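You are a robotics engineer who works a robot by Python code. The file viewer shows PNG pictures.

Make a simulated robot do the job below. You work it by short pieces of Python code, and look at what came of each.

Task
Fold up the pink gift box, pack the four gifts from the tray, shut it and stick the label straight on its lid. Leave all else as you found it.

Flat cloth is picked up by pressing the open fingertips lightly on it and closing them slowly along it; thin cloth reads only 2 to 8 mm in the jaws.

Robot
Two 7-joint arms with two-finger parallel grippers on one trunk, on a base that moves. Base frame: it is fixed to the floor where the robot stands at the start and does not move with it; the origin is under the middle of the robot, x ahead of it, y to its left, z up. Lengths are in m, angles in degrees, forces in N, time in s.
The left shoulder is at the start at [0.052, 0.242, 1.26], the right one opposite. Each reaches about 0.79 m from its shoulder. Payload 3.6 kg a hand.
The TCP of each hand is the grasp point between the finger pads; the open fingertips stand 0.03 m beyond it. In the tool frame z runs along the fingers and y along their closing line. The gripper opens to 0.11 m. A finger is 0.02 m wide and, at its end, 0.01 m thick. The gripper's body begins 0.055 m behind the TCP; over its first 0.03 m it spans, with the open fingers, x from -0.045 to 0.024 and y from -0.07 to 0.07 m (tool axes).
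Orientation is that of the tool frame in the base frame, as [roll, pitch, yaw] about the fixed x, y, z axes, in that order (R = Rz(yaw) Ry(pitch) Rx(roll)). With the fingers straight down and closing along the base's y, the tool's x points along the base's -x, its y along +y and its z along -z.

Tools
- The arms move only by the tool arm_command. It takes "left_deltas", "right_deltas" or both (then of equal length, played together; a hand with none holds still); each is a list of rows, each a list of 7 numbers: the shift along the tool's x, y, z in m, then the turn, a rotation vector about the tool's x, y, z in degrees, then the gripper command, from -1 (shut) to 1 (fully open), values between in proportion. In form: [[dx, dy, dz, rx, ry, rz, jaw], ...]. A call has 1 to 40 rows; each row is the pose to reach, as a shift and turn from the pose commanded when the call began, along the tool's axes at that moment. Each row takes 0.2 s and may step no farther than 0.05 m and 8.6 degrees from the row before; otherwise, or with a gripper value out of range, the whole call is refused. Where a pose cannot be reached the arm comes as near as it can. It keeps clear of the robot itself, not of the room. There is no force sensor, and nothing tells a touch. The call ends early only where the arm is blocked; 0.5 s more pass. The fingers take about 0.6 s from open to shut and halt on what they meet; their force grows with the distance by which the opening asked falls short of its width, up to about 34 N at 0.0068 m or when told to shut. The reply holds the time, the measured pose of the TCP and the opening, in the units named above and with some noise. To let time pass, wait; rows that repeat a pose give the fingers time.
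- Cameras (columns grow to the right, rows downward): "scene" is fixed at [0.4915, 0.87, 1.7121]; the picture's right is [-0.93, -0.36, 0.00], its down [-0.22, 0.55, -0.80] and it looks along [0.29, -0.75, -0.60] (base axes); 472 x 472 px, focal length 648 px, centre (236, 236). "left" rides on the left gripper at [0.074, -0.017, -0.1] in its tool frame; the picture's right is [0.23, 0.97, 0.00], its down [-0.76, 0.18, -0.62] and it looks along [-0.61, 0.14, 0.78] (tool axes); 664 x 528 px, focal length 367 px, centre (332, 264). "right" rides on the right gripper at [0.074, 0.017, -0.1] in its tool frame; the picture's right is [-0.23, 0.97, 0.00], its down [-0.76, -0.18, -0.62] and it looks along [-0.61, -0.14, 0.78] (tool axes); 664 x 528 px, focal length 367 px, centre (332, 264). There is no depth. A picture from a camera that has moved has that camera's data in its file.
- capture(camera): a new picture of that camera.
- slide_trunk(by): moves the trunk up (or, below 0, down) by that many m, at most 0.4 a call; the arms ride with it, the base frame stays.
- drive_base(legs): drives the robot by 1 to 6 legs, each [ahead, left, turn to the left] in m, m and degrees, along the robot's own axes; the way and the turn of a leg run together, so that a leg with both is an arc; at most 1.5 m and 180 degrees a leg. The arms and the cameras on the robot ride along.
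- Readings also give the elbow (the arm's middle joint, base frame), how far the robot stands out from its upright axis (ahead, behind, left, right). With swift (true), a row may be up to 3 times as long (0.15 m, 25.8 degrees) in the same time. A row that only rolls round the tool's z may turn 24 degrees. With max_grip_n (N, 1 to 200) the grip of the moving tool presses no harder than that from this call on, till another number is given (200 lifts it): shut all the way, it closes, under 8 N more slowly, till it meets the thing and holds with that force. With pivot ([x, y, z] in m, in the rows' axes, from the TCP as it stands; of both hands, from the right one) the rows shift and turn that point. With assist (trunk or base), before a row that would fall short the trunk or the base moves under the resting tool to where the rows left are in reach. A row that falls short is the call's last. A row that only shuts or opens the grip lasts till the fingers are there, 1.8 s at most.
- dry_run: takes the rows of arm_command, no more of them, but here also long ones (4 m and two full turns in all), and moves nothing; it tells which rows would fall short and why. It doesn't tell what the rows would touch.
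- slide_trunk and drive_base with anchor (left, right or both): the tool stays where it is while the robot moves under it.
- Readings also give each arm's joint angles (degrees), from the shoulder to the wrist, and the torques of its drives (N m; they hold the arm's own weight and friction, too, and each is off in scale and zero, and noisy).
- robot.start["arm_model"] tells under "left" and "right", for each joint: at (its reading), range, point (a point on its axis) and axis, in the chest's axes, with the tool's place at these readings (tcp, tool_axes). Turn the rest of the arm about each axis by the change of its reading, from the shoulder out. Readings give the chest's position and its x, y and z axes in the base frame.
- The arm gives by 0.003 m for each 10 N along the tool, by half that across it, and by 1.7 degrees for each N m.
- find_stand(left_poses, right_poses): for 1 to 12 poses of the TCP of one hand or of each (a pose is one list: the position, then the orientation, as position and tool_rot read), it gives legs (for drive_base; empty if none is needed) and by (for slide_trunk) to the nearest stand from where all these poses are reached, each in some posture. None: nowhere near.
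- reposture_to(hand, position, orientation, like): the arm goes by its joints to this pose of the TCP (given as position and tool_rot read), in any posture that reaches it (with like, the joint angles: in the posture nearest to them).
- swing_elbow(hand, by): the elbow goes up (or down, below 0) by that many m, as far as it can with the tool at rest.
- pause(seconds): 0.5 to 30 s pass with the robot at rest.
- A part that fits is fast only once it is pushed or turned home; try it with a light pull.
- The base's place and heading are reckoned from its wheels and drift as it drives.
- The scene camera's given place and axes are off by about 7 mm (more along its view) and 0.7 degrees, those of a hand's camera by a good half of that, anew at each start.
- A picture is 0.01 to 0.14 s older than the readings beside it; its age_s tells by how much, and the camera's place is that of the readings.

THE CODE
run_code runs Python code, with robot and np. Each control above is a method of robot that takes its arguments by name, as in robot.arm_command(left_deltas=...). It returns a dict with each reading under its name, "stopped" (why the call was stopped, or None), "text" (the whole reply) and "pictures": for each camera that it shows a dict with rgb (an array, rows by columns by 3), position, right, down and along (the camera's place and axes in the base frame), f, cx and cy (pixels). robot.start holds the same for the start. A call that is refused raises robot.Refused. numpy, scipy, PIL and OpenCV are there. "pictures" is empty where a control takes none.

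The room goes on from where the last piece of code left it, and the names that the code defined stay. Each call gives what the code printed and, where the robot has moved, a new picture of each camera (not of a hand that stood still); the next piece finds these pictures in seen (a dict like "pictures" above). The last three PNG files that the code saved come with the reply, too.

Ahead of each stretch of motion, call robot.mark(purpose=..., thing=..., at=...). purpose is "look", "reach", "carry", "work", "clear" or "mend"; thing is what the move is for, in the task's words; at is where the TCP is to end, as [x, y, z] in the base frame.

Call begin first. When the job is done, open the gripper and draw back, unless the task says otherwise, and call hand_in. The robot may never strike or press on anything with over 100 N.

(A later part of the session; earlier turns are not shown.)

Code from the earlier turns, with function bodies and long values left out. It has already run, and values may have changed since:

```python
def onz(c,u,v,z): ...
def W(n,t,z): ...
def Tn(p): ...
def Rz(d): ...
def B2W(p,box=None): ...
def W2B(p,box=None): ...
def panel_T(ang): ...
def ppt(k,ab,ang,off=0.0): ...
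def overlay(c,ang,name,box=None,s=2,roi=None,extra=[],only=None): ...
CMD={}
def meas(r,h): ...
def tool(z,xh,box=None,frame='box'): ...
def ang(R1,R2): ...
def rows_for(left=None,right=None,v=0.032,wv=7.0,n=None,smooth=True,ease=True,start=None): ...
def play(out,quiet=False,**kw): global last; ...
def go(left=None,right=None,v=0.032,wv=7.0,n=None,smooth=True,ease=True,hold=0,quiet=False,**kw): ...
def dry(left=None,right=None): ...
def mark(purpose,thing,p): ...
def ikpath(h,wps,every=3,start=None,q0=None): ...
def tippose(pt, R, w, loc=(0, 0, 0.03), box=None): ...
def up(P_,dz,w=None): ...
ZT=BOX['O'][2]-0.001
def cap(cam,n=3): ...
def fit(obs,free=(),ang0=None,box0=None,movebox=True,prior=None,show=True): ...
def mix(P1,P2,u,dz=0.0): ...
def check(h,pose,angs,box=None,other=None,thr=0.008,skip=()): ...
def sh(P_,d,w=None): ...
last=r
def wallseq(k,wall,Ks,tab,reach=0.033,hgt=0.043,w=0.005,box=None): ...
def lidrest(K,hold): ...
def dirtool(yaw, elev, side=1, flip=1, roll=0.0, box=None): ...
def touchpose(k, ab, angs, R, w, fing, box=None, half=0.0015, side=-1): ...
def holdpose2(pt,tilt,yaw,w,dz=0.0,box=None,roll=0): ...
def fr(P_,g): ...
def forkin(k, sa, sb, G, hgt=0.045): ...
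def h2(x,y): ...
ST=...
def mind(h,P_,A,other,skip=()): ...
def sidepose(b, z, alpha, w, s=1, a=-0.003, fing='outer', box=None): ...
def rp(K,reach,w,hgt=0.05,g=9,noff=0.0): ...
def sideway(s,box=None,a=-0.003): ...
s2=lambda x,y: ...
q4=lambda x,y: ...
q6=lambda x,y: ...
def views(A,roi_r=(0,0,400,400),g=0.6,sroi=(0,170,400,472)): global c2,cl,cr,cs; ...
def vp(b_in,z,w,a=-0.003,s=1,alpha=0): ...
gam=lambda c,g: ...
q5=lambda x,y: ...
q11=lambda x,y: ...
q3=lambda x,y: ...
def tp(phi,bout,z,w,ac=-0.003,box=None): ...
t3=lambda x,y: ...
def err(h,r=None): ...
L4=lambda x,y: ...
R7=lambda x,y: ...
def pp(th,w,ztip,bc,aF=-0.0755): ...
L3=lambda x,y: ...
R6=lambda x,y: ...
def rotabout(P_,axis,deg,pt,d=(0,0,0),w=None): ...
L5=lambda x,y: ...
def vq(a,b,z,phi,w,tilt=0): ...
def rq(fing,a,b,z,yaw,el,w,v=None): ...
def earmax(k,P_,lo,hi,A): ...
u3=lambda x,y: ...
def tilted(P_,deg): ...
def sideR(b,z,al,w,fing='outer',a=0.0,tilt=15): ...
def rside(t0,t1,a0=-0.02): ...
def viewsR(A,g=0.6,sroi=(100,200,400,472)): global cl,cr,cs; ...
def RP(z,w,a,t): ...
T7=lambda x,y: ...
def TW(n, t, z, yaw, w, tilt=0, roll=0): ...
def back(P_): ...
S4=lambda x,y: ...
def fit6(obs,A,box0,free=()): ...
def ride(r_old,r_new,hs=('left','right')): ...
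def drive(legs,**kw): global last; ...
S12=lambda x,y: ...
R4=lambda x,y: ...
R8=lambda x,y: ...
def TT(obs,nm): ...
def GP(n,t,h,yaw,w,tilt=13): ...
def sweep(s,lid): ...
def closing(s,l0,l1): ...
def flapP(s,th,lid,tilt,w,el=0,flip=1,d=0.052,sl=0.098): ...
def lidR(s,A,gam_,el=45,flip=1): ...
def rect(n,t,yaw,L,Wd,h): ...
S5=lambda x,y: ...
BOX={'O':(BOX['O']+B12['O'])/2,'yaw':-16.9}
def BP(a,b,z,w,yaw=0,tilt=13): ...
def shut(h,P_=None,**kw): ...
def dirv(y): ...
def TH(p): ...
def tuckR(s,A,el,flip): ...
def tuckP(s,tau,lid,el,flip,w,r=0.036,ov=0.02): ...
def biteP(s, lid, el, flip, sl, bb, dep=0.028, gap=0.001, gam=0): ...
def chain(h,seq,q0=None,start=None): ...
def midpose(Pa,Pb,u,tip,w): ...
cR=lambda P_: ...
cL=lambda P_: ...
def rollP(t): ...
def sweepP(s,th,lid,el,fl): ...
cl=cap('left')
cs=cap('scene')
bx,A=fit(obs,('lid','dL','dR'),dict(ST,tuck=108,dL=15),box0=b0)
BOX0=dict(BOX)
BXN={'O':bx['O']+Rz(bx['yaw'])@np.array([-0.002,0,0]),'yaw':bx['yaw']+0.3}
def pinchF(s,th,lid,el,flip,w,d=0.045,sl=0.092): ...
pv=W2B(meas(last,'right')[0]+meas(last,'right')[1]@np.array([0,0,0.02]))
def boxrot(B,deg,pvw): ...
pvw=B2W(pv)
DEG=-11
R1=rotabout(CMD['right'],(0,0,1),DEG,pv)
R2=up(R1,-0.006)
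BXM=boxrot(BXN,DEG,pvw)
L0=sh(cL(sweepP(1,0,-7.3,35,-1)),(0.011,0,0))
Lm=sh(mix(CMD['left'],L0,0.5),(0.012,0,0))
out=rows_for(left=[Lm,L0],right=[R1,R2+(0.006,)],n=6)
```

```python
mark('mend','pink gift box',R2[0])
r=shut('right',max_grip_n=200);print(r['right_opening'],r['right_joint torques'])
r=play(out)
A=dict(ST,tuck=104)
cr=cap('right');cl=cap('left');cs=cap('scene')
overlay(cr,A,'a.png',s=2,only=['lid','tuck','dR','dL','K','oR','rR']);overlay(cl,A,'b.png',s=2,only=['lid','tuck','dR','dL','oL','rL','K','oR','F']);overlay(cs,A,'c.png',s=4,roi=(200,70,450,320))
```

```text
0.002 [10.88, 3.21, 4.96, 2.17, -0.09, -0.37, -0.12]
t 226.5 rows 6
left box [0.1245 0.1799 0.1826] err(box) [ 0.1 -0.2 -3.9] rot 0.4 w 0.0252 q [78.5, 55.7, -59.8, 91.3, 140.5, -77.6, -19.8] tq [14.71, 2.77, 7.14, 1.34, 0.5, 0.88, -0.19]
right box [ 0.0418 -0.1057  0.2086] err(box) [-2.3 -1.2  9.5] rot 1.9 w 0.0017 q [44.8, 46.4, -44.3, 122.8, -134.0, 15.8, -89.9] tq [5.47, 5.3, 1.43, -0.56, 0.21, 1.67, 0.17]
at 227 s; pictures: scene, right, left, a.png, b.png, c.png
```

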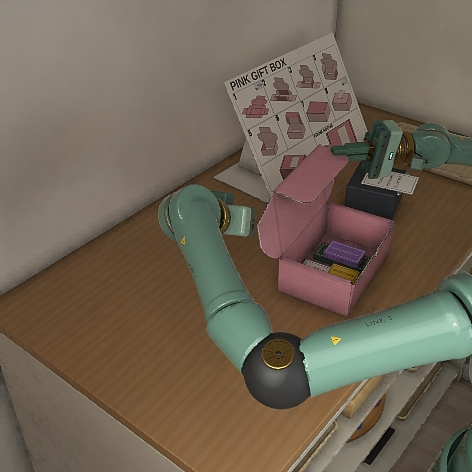

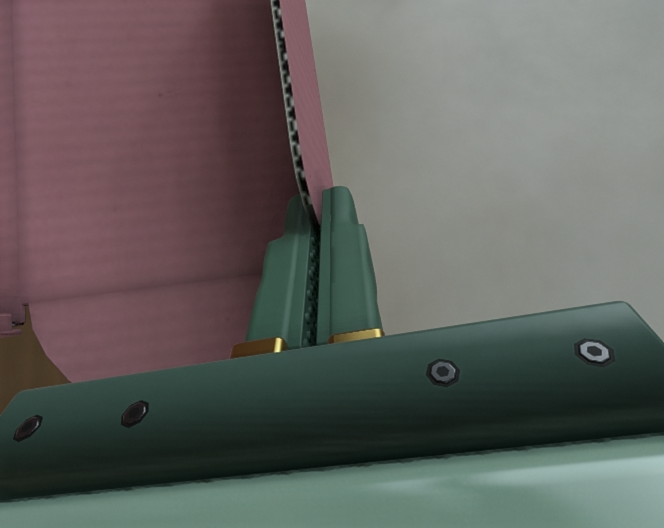

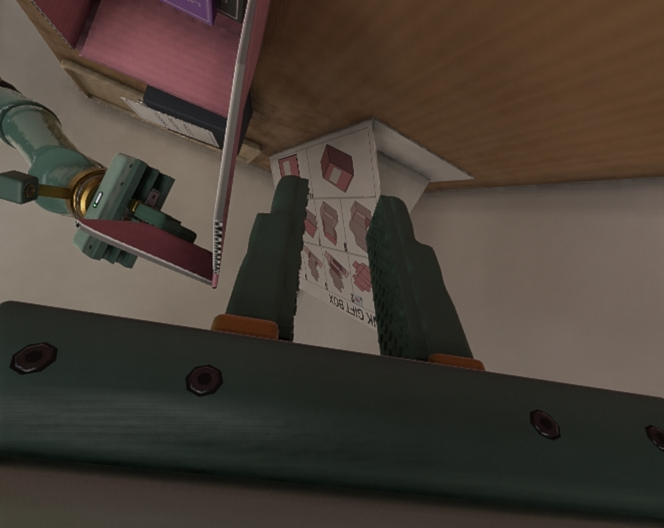

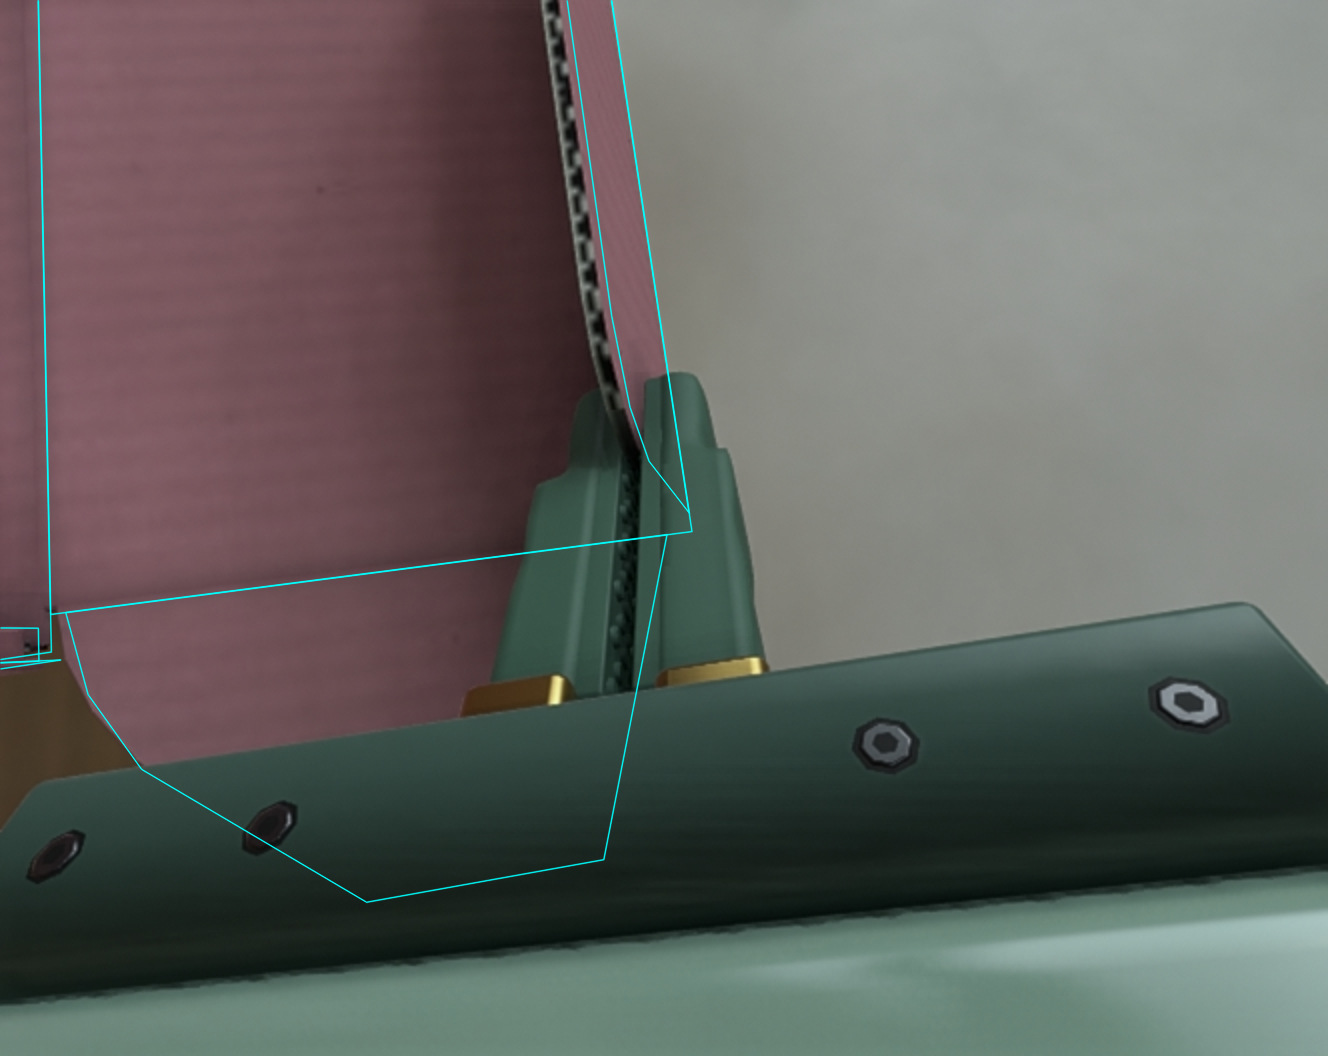

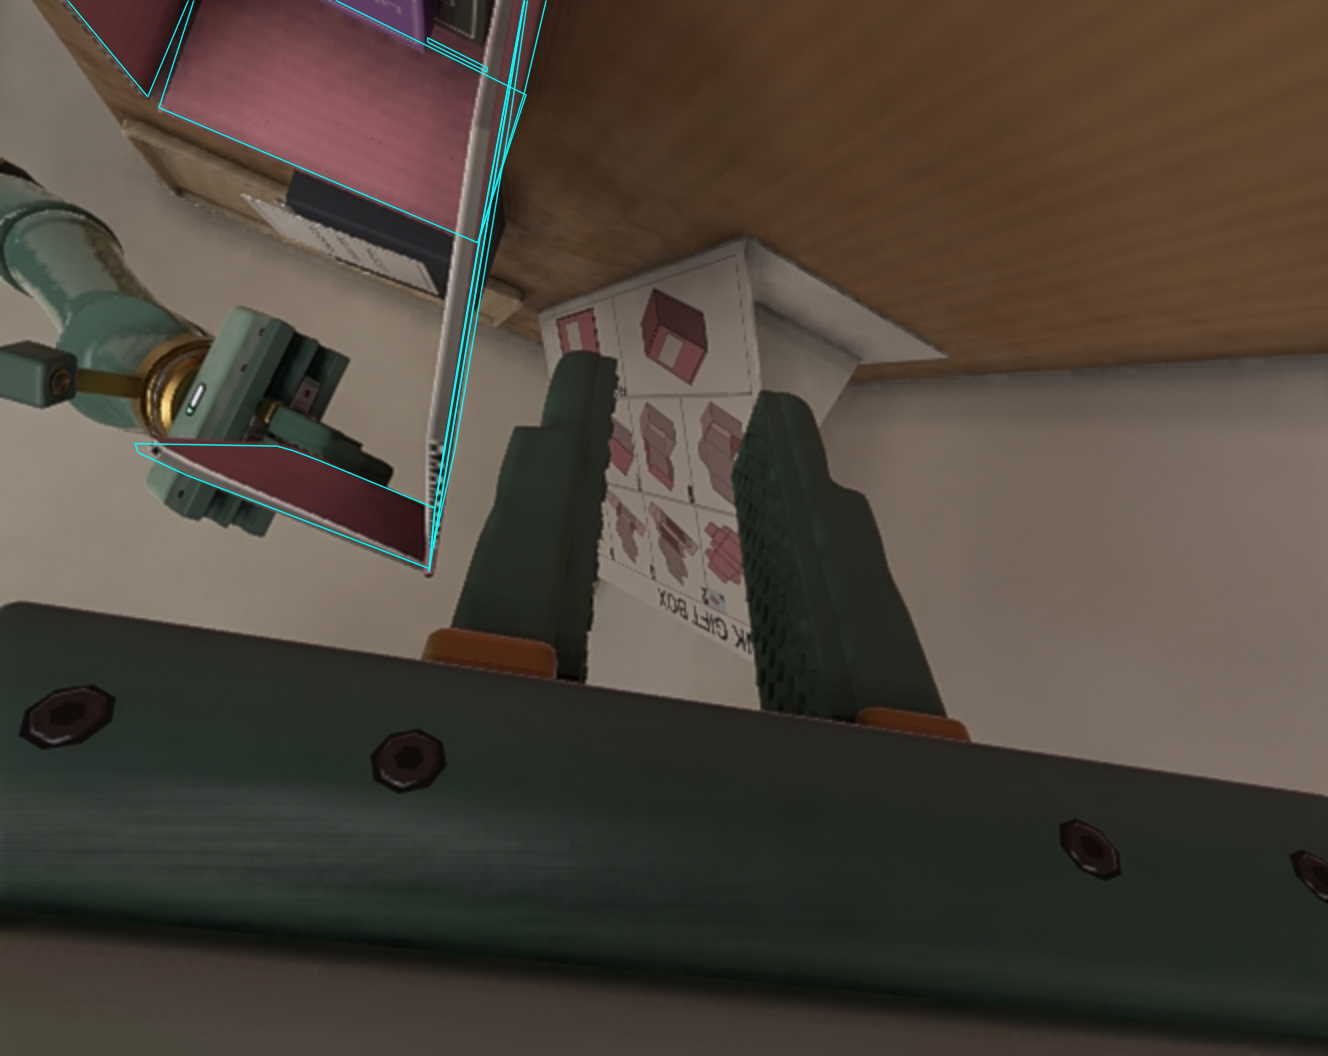

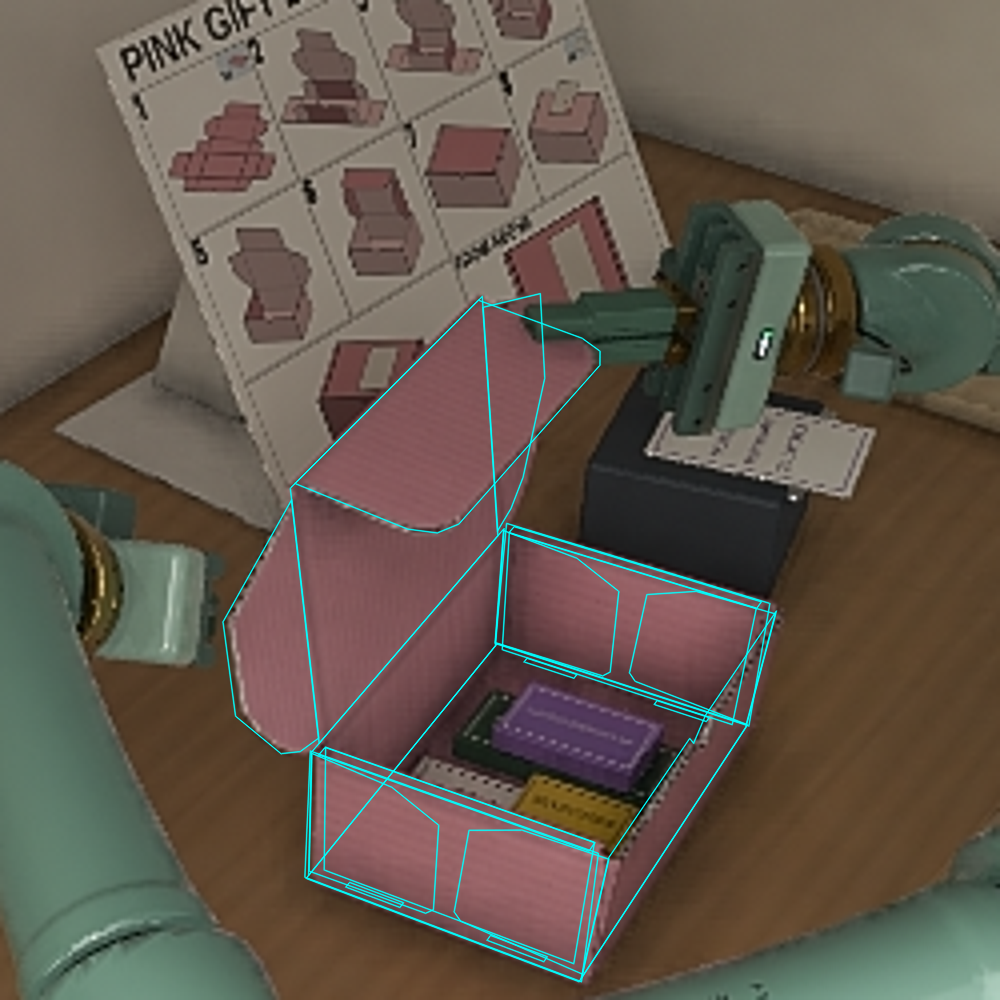

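```python
EL=np.array([0.0,-0.001,-0.0025])
ths=[0,5,12,20,29,38,47,56,65,74,82,89,93,95]
out={'left':[cL(sweepP(1,th,-7.0,35,-1)) for th in ths]}
mark('work','left dust flap',out['left'][-1][0])
r=play(out)
A=dict(ST,tuck=105,dL=95)
cr=cap('right');cl=cap('left');cs=cap('scene')
overlay(cr,A,'a.png',s=2,only=['lid','tuck','dR','dL','K','oR','rR']);overlay(cl,A,'b.png',s=2,only=['lid','tuck','dR','dL','oL','rL','K']);overlay(cs,A,'c.png',s=4,roi=(200,70,450,320))
```

```text
t 229.9 rows 14
left box [0.075  0.1207 0.1922] err(box) [ 1.  -2.5 -1.2] rot 0.3 w 0.0587 q [79.4, 46.0, -59.7, 87.8, 155.3, -94.3, -27.3] tq [15.52, 1.49, 7.12, 2.16, 0.74, 1.02, -0.12]
right box [ 0.0415 -0.1057  0.2086] err(box) [-2.6 -1.2  9.5] rot 1.9 w 0.0017 q [45.2, 46.7, -44.7, 122.8, -133.4, 15.4, -90.0] tq [5.43, 4.78, 1.77, -0.46, -0.01, 1.65, 0.15]
at 230 s; pictures: scene, left, a.png, b.png, c.png
```

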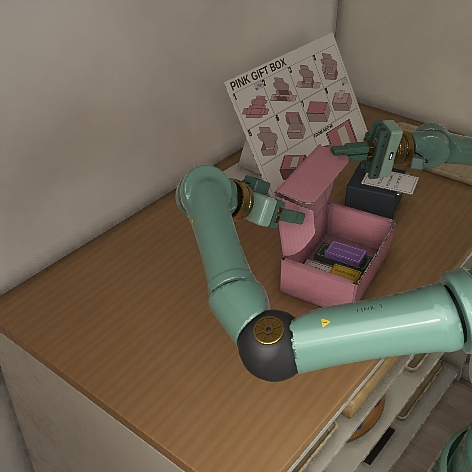

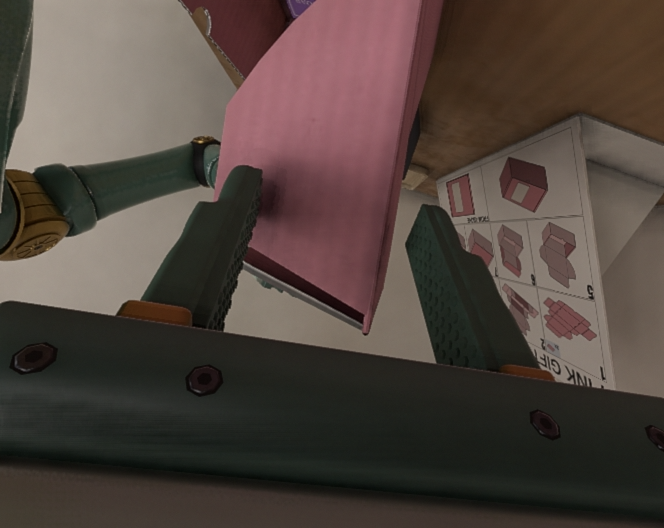

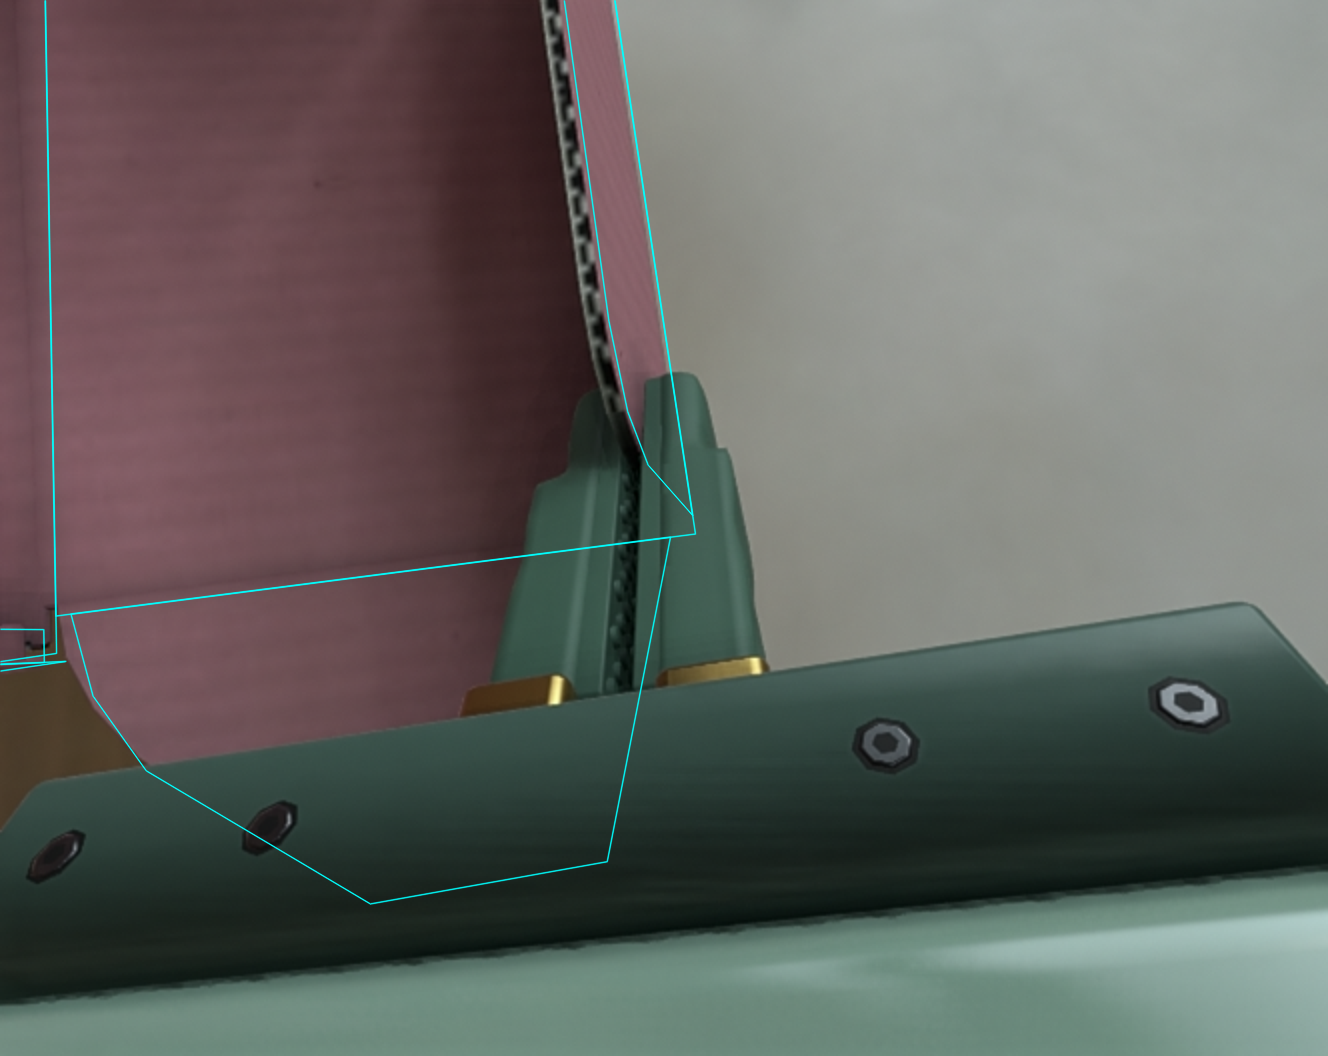

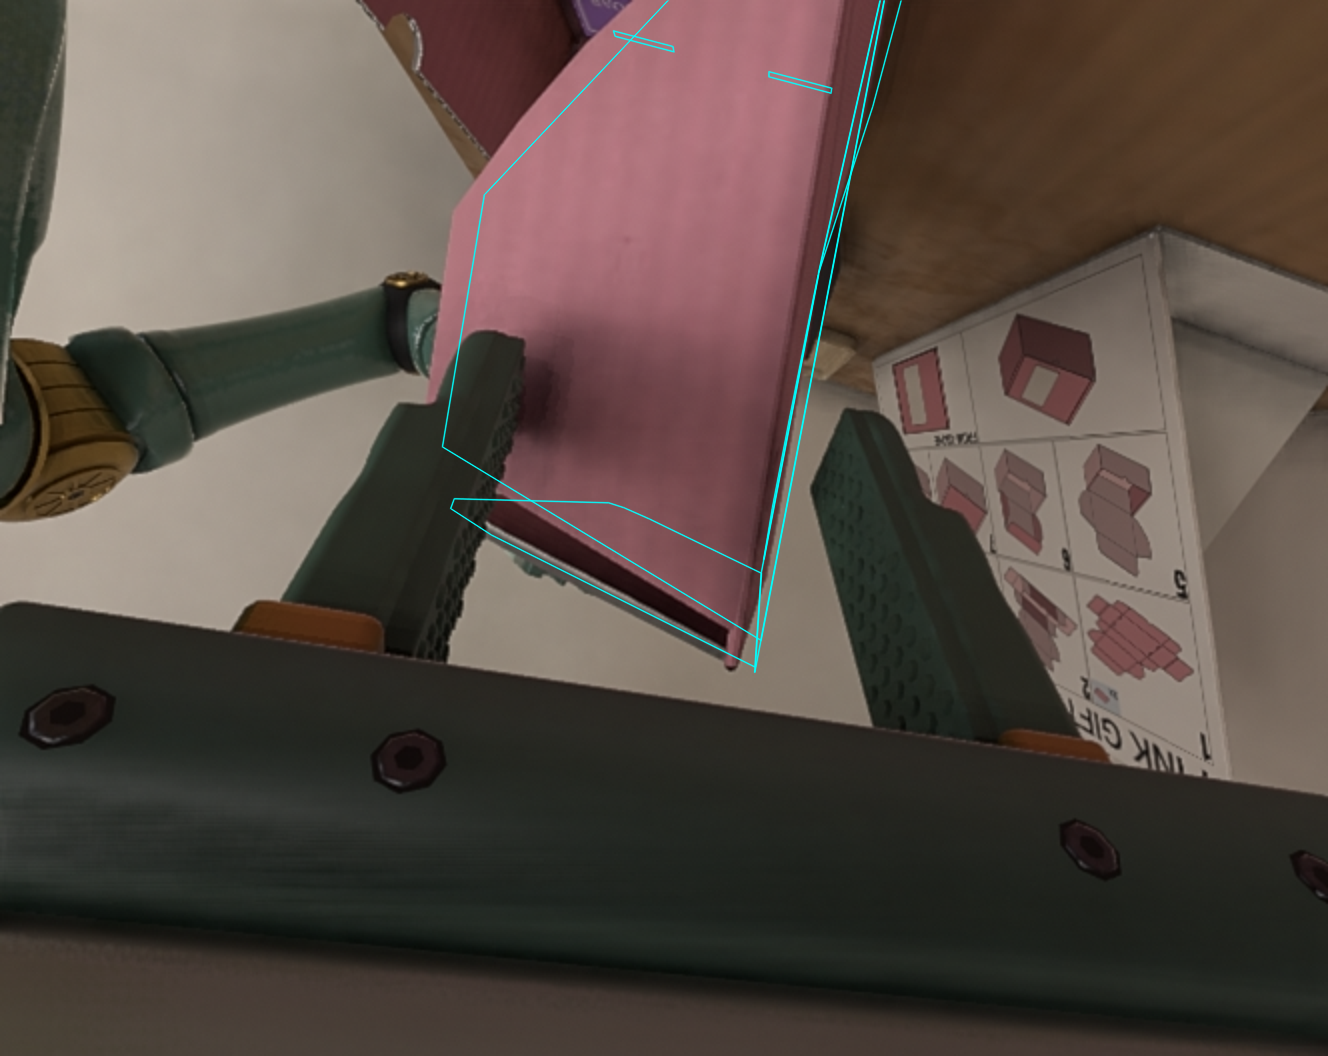

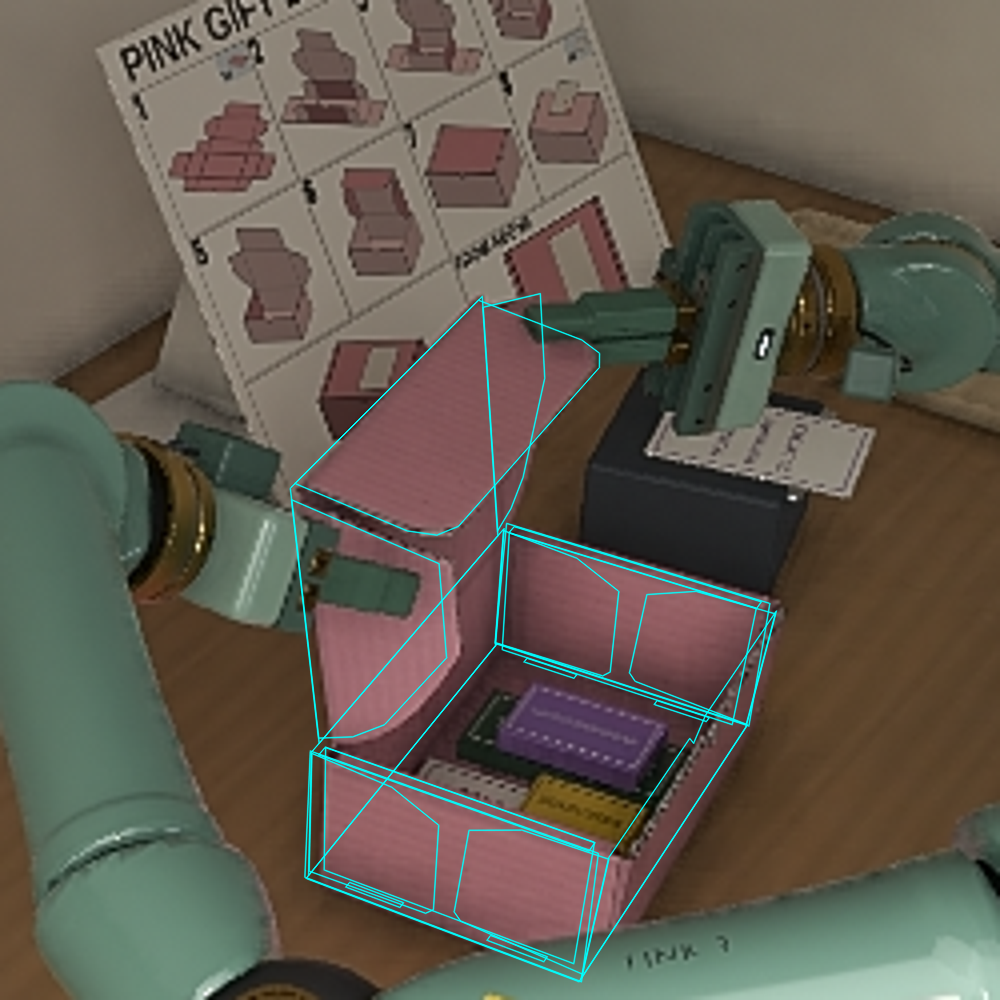

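```python
s4=lambda x,y:(200+x/4,70+y/4)
obs=[(cs,'F',(-0.1505,-0.111),s4(781,607),0),(cs,'F',(-0.1505,0.111),s4(626,860),0),(cs,'lid',(0.29,0.103),s4(302,490),0),(cs,'dL',(0.26,0.172),s4(450,562),0),(cs,'dL',(0.21,0.172),s4(461,655),0),
(cl,'dL',(0.21,0.172),h2(453,213),-0.0015),(cl,'lid',(0.29,0.103),h2(732,668),0),(cr,'lid',(0.15,-0.103),h2(53,610),0.0015),(cs,'base',(0.0735,0.1145),s4(314,879),0)]
bx,A=fit(obs,('lid','dL','F'),dict(ST,tuck=105,dL=95))
BOX.update(bx);ST['lid']=A['lid']
overlay(cs,A,'c.png',s=4,roi=(200,70,450,320))
pm,Rm_,_=meas(last,'right')
print('tuck angle from hand',np.degrees(np.arctan2(*(lambda v:(v@panel_T(A)['lid'][:3,2],v@panel_T(A)['lid'][:3,0]))(Rz(BOX['yaw']).T@Rm_@np.array([np.cos(np.radians(35)),0,-np.sin(np.radians(35))])))))
cre=ppt('tuck',(0.29,0),ST);e0=np.array([-0.002,-0.002,0.005])
PA=(pm,CMD['right'][1],0.0)
def rb(t,w,d=(0,0,0)): return sh(rotabout(PA,(0,-1,0),-t,cre,d=d,w=w),-e0)
ER=np.array([-0.002,-0.003,0.003])
PF=pinchF(-1,0,ST['lid'],50,1,0.03);PP=(PF[0]-PF[1]@np.array([0,0,0.047]),PF[1],0.032)
w1=[rb(12,0.008),rb(28,0.016),rb(44,0.028,(0,-0.006,0)),rb(56,0.032,(0,-0.04,0))]
w1+=[cR(mix(w1[-1],PP,0.65,0.012)),cR(PP)]
for p in rows_for(right=w1)['right']:
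    print(W2B(p[0]+p[1]@np.array([0,0,0.03])).round(3),'%.3f'%p[2],check('right',sh(p,ER),dict(A,tuck=55),thr=0.012))
ikpath('right',w1);dry(right=w1+[cR(pinchF(-1,th,ST['lid'],50,1,0.004)) for th in (0,30,60,95)])
```

```text
box [0.6827 0.0492 0.8619] -6.06 shift [-5.4761 -1.6506] {'lid': -10.0, 'dL': 97.7, 'F': 87.3} res [1.6 2.1 2.1 1.3 1.2 3.9 3.3 0.8 3.1]
tuck angle from hand 108.0072113350283
[ 0.065 -0.084  0.205] 0.002 
[ 0.065 -0.083  0.211] 0.007 
[ 0.065 -0.083  0.216] 0.010 tip+/tuck 8
[ 0.066 -0.083  0.22 ] 0.014 tip+/tuck 3, fin+/tuck 9
[ 0.067 -0.083  0.224] 0.018 tip+/tuck -1, fin+/tuck 2
[ 0.07  -0.085  0.228] 0.023 tip+/tuck -5, fin+/tuck 1
[ 0.072 -0.089  0.232] 0.028 tip+/tuck 3, fin+/tuck 5
[ 0.074 -0.105  0.236] 0.030 tip+/tuck 11
[ 0.078 -0.124  0.238] 0.032 
[ 0.081 -0.133  0.236] 0.032 
[ 0.084 -0.14   0.233] 0.032 
[ 0.087 -0.145  0.23 ] 0.032 
[ 0.091 -0.151  0.226] 0.032 
[ 0.094 -0.157  0.222] 0.032 
[ 0.097 -0.164  0.215] 0.032 
[ 0.099 -0.172  0.205] 0.032 
[ 0.1   -0.175  0.2  ] 0.032 
0 [  46.   46.  -44.  123. -135.   23.  -89.] e0.000 elbow [ 0.46 -0.42  0.99] wrist [ 0.63 -0.2   1.07]
3 [  58.   46.  -44.  123. -129.   47.  -82.] e0.000 elbow [ 0.5  -0.42  1.02] wrist [ 0.64 -0.2   1.14]
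6 [  72.   43.  -47.  115. -118.   66.  -81.] e0.000 elbow [ 0.53 -0.41  1.06] wrist [ 0.68 -0.2   1.2 ]
9 [  83.   43.  -51.   99. -105.   84.  -89.] e0.000 elbow [ 0.55 -0.4   1.11] wrist [ 0.74 -0.23  1.24]
12 [  92.   37.  -60.   80. -102.  101.  -94.] e0.000 elbow [ 0.57 -0.38  1.14] wrist [ 0.8  -0.23  1.25]
15 [  99.   28.  -72.   55. -101.  120. -105.] e0.000 elbow [ 0.6  -0.33  1.17] wrist [ 0.86 -0.24  1.23]
16 [ 101.   26.  -75.   50. -101.  124. -109.] e0.000 elbow [ 0.6  -0.32  1.17] wrist [ 0.87 -0.24  1.23]
every row is in reach
at 230 s; pictures: scene, c.png
```

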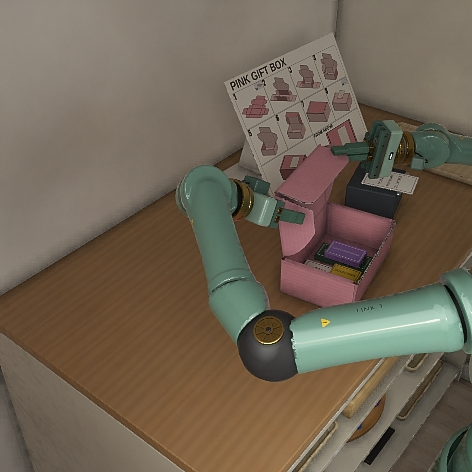

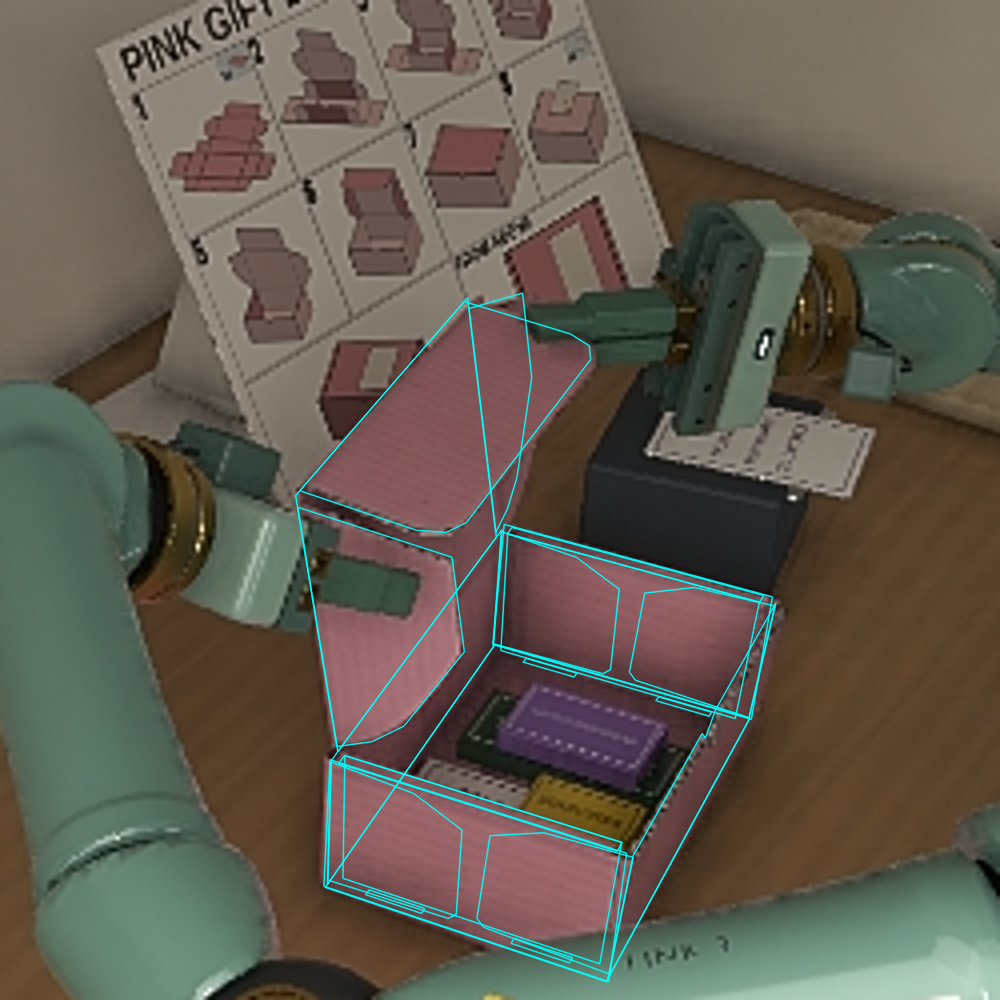

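```python
obs2=obs+[(cs,'lid',(0.29,-0.103),s4(481,298),0)]*3+[(cr,'lid',(0.15,-0.103),h2(53,610),0.0015)]
bx,A=fit(obs2,('lid','dL','F'),dict(ST,tuck=105,dL=95))
BOX.update(bx);ST['lid']=A['lid'];cre=ppt('tuck',(0.29,0),ST)
PF=pinchF(-1,0,ST['lid'],50,1,0.03);PP=(PF[0]-PF[1]@np.array([0,0,0.047]),PF[1],0.034)
w1=[rb(12,0.008),rb(28,0.016),rb(44,0.028,(0,-0.006,0)),rb(56,0.034,(0,-0.04,0))]
w1+=[cR(mix(w1[-1],PP,0.65,0.012)),cR(PP)]
mark('reach','right dust flap',PF[0])
r=go(right=w1)
A=dict(A,tuck=55)
cr=cap('right');cl=cap('left');cs=cap('scene')
overlay(cr,A,'a.png',s=2,only=['lid','tuck','dR','dL','K','oR','rR','F']);overlay(cl,A,'b.png',s=2,only=['lid','tuck','dR','dL','oL','rL','K']);overlay(cs,A,'c.png',s=4,roi=(200,70,450,320))
```

```text
box [0.6831 0.0495 0.8619] -6.45 shift [0.4824 0.1408] {'lid': -9.4, 'dL': 97.7, 'F': 86.8} res [1.1 1.7 1.8 1.1 0.9 5.6 2.9 1.1 2.6 2.5 2.5 2.5 1.1]
t 233.7 rows 17
left box [0.0851 0.1186 0.1915] err(box) [ 0.8 -3.1 -1.9] rot 0.3 w 0.0561 q [79.3, 46.0, -59.6, 88.0, 155.1, -94.0, -27.2] tq [15.79, 1.5, 6.81, 1.55, 0.78, 0.76, -0.16]
right box [ 0.102  -0.1949  0.2267] err(box) [-1.2 -0.5  3.7] rot 0.2 w 0.0335 q [99.6, 28.2, -72.2, 54.3, -101.5, 123.0, -106.0] tq [18.47, -0.31, 5.38, 0.94, 0.55, 0.2, 0.14]
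at 234 s; pictures: scene, right, a.png, b.png, c.png
```

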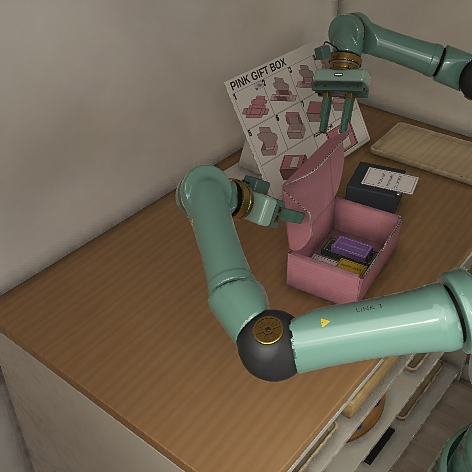

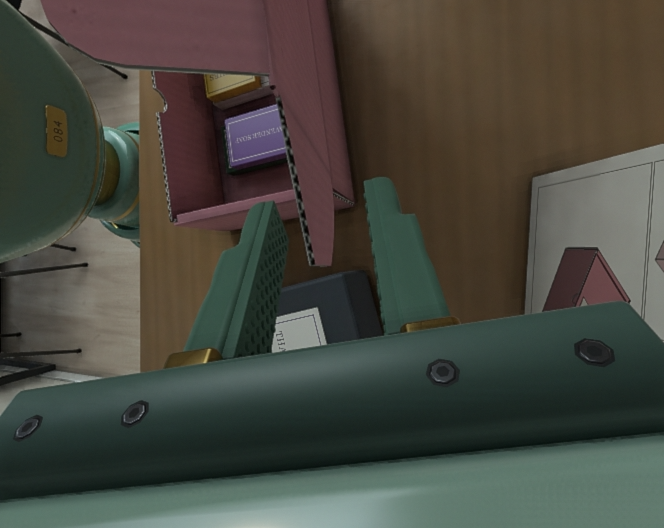

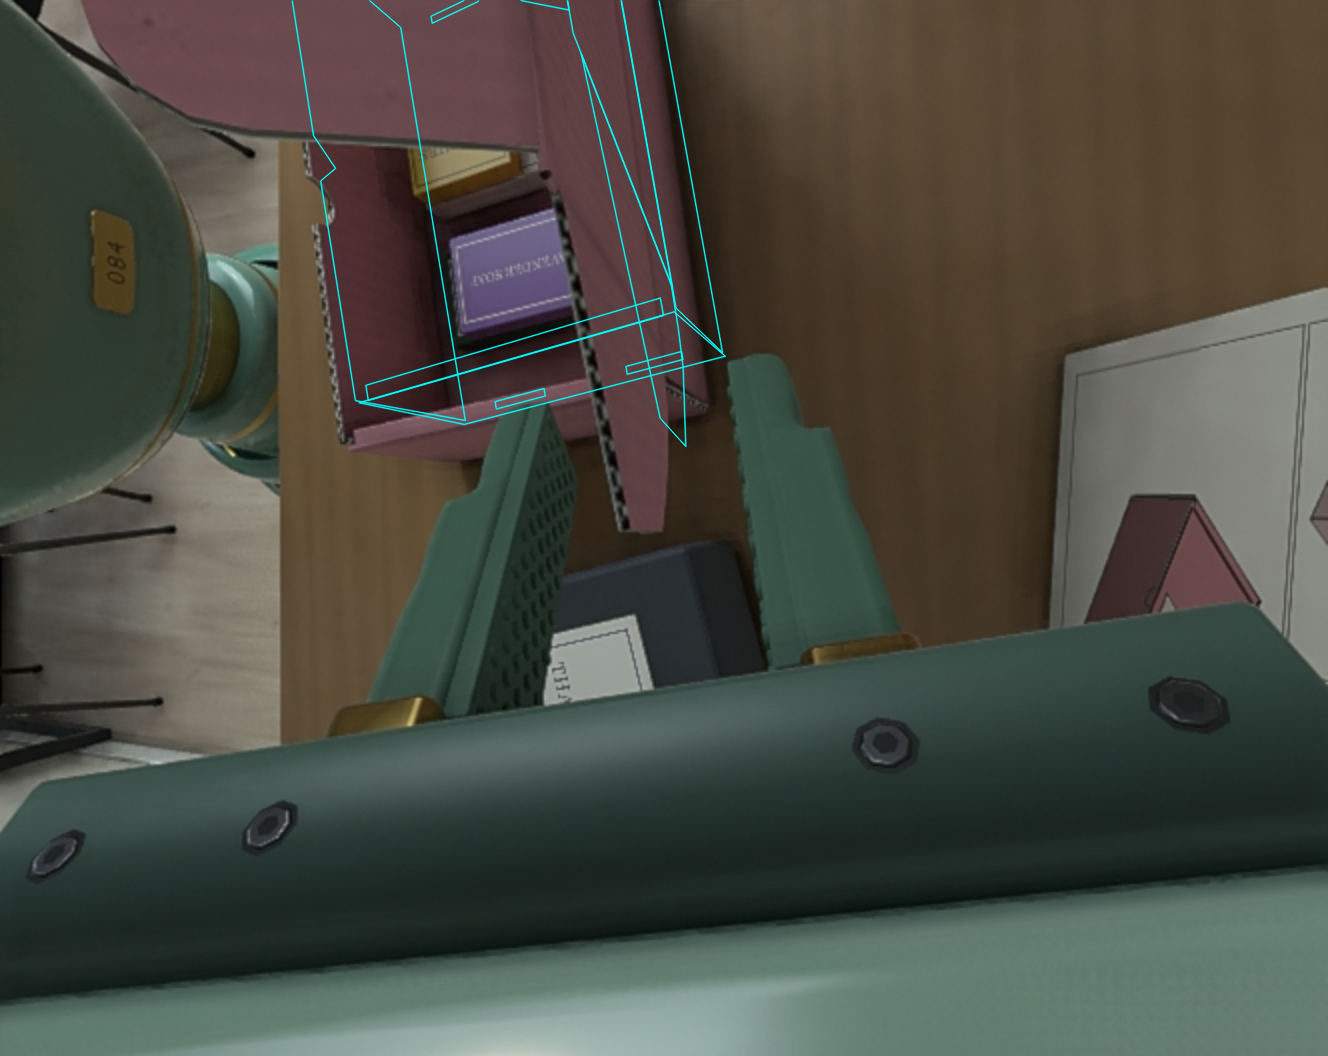

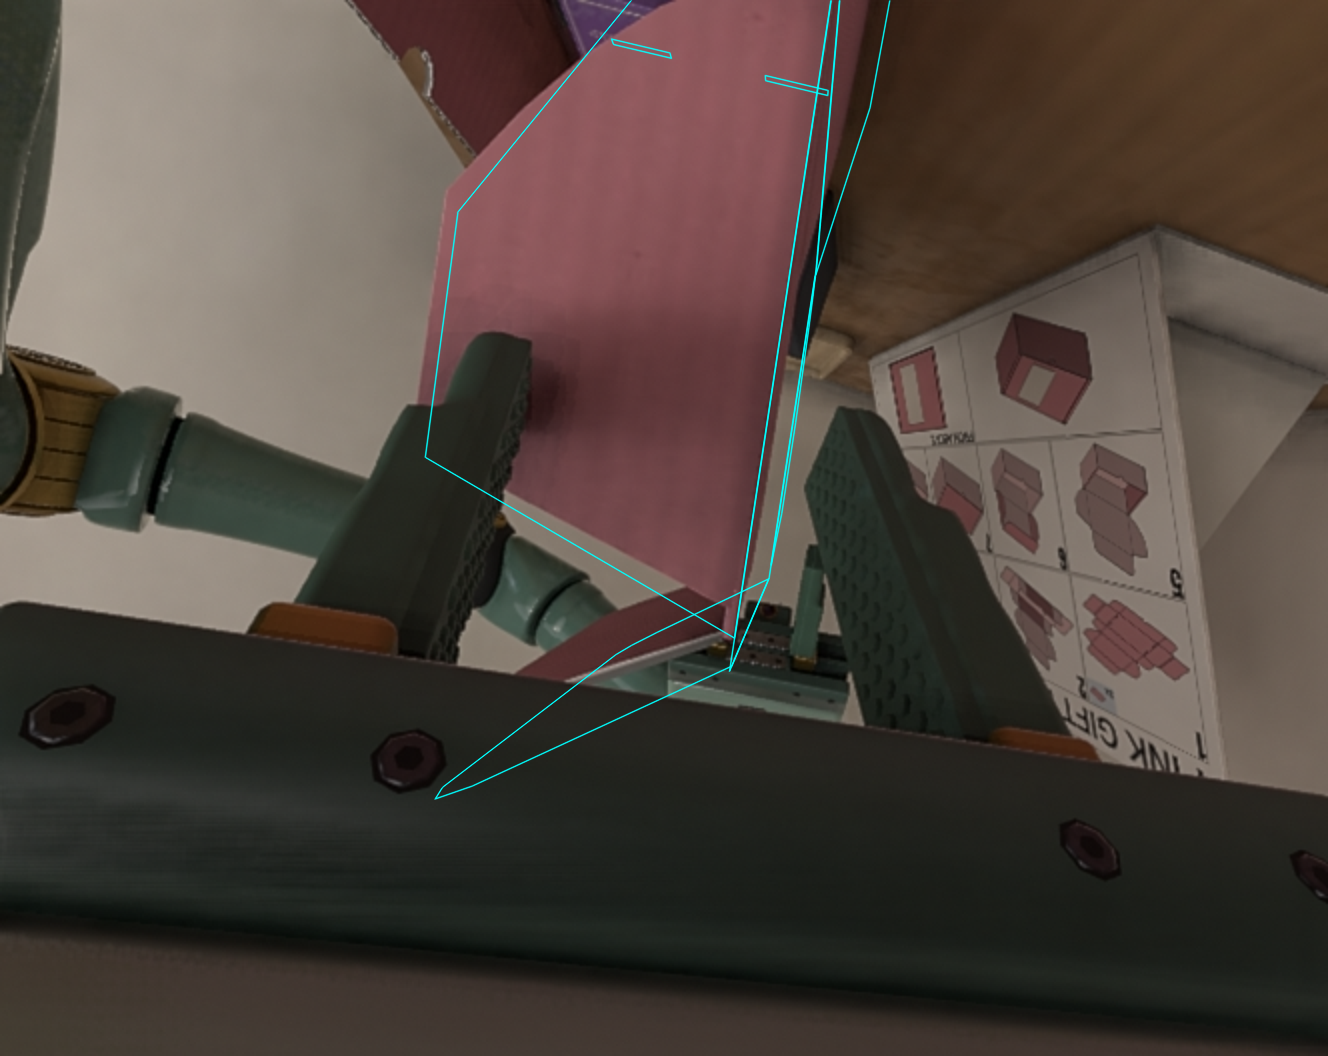

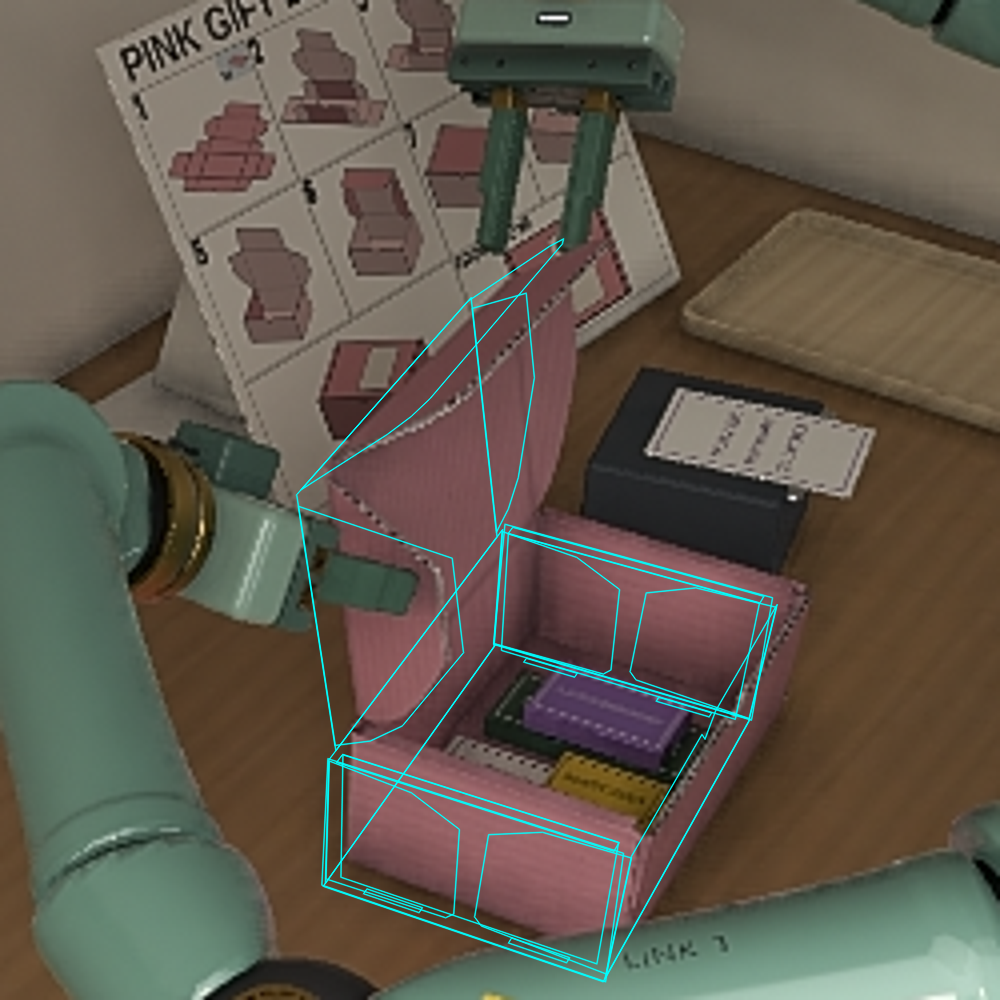

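```python
obs=[(cs,'F',(-0.1505,-0.111),s4(808,590),0),(cs,'F',(-0.1505,0.111),s4(641,830),0),(cs,'lid',(0.29,0.103),s4(329,480),0),(cs,'dL',(0.26,0.172),s4(436,568),0),(cs,'base',(0.0735,0.1145),s4(341,858),0),
(cl,'dL',(0.21,0.172),h2(447,190),-0.0015),(cl,'lid',(0.29,0.103),h2(728,635),0),
(cr,'F',(-0.1505,-0.111),h2(343,441),0),(cr,'dR',(0.26,-0.172),h2(624,531),0),(cr,'dR',(0.284,-0.103),h2(556,198),0),(cr,'base',(0.0735,-0.111),h2(707,408),0),(cr,'dR',(0.21,-0.172),h2(663,531),-0.0015),(cr,'tuck',(0.347,-0.0985),h2(205,124),0)]
b0={'O':BOX['O']+Rz(BOX['yaw'])@np.array([-0.003,-0.022,0]),'yaw':BOX['yaw']}
bx,A=fit(obs,('lid','dL','dR','F','tuck'),dict(ST,tuck=60,dL=75),box0=b0)
overlay(cr,A,'a.png',box=bx,s=2,only=['lid','tuck','dR','dL','K','oR','rR','F']);overlay(cl,A,'b.png',box=bx,s=2,only=['lid','tuck','dR','dL','oL','rL','K']);overlay(cs,A,'c.png',box=bx,s=4,roi=(200,70,450,320))
```

```text
box [0.6799 0.0279 0.8619] -8.82 shift [-3.8899  1.8164] {'lid': -9.9, 'dL': 71.6, 'dR': -0.2, 'F': 88.5, 'tuck': 60.0} res [0.9 1.4 2.9 1.1 1.2 2.6 4.8 1.7 2.3 2.9 1.7 2.  2.8]
at 234 s; pictures: a.png, b.png, c.png
```

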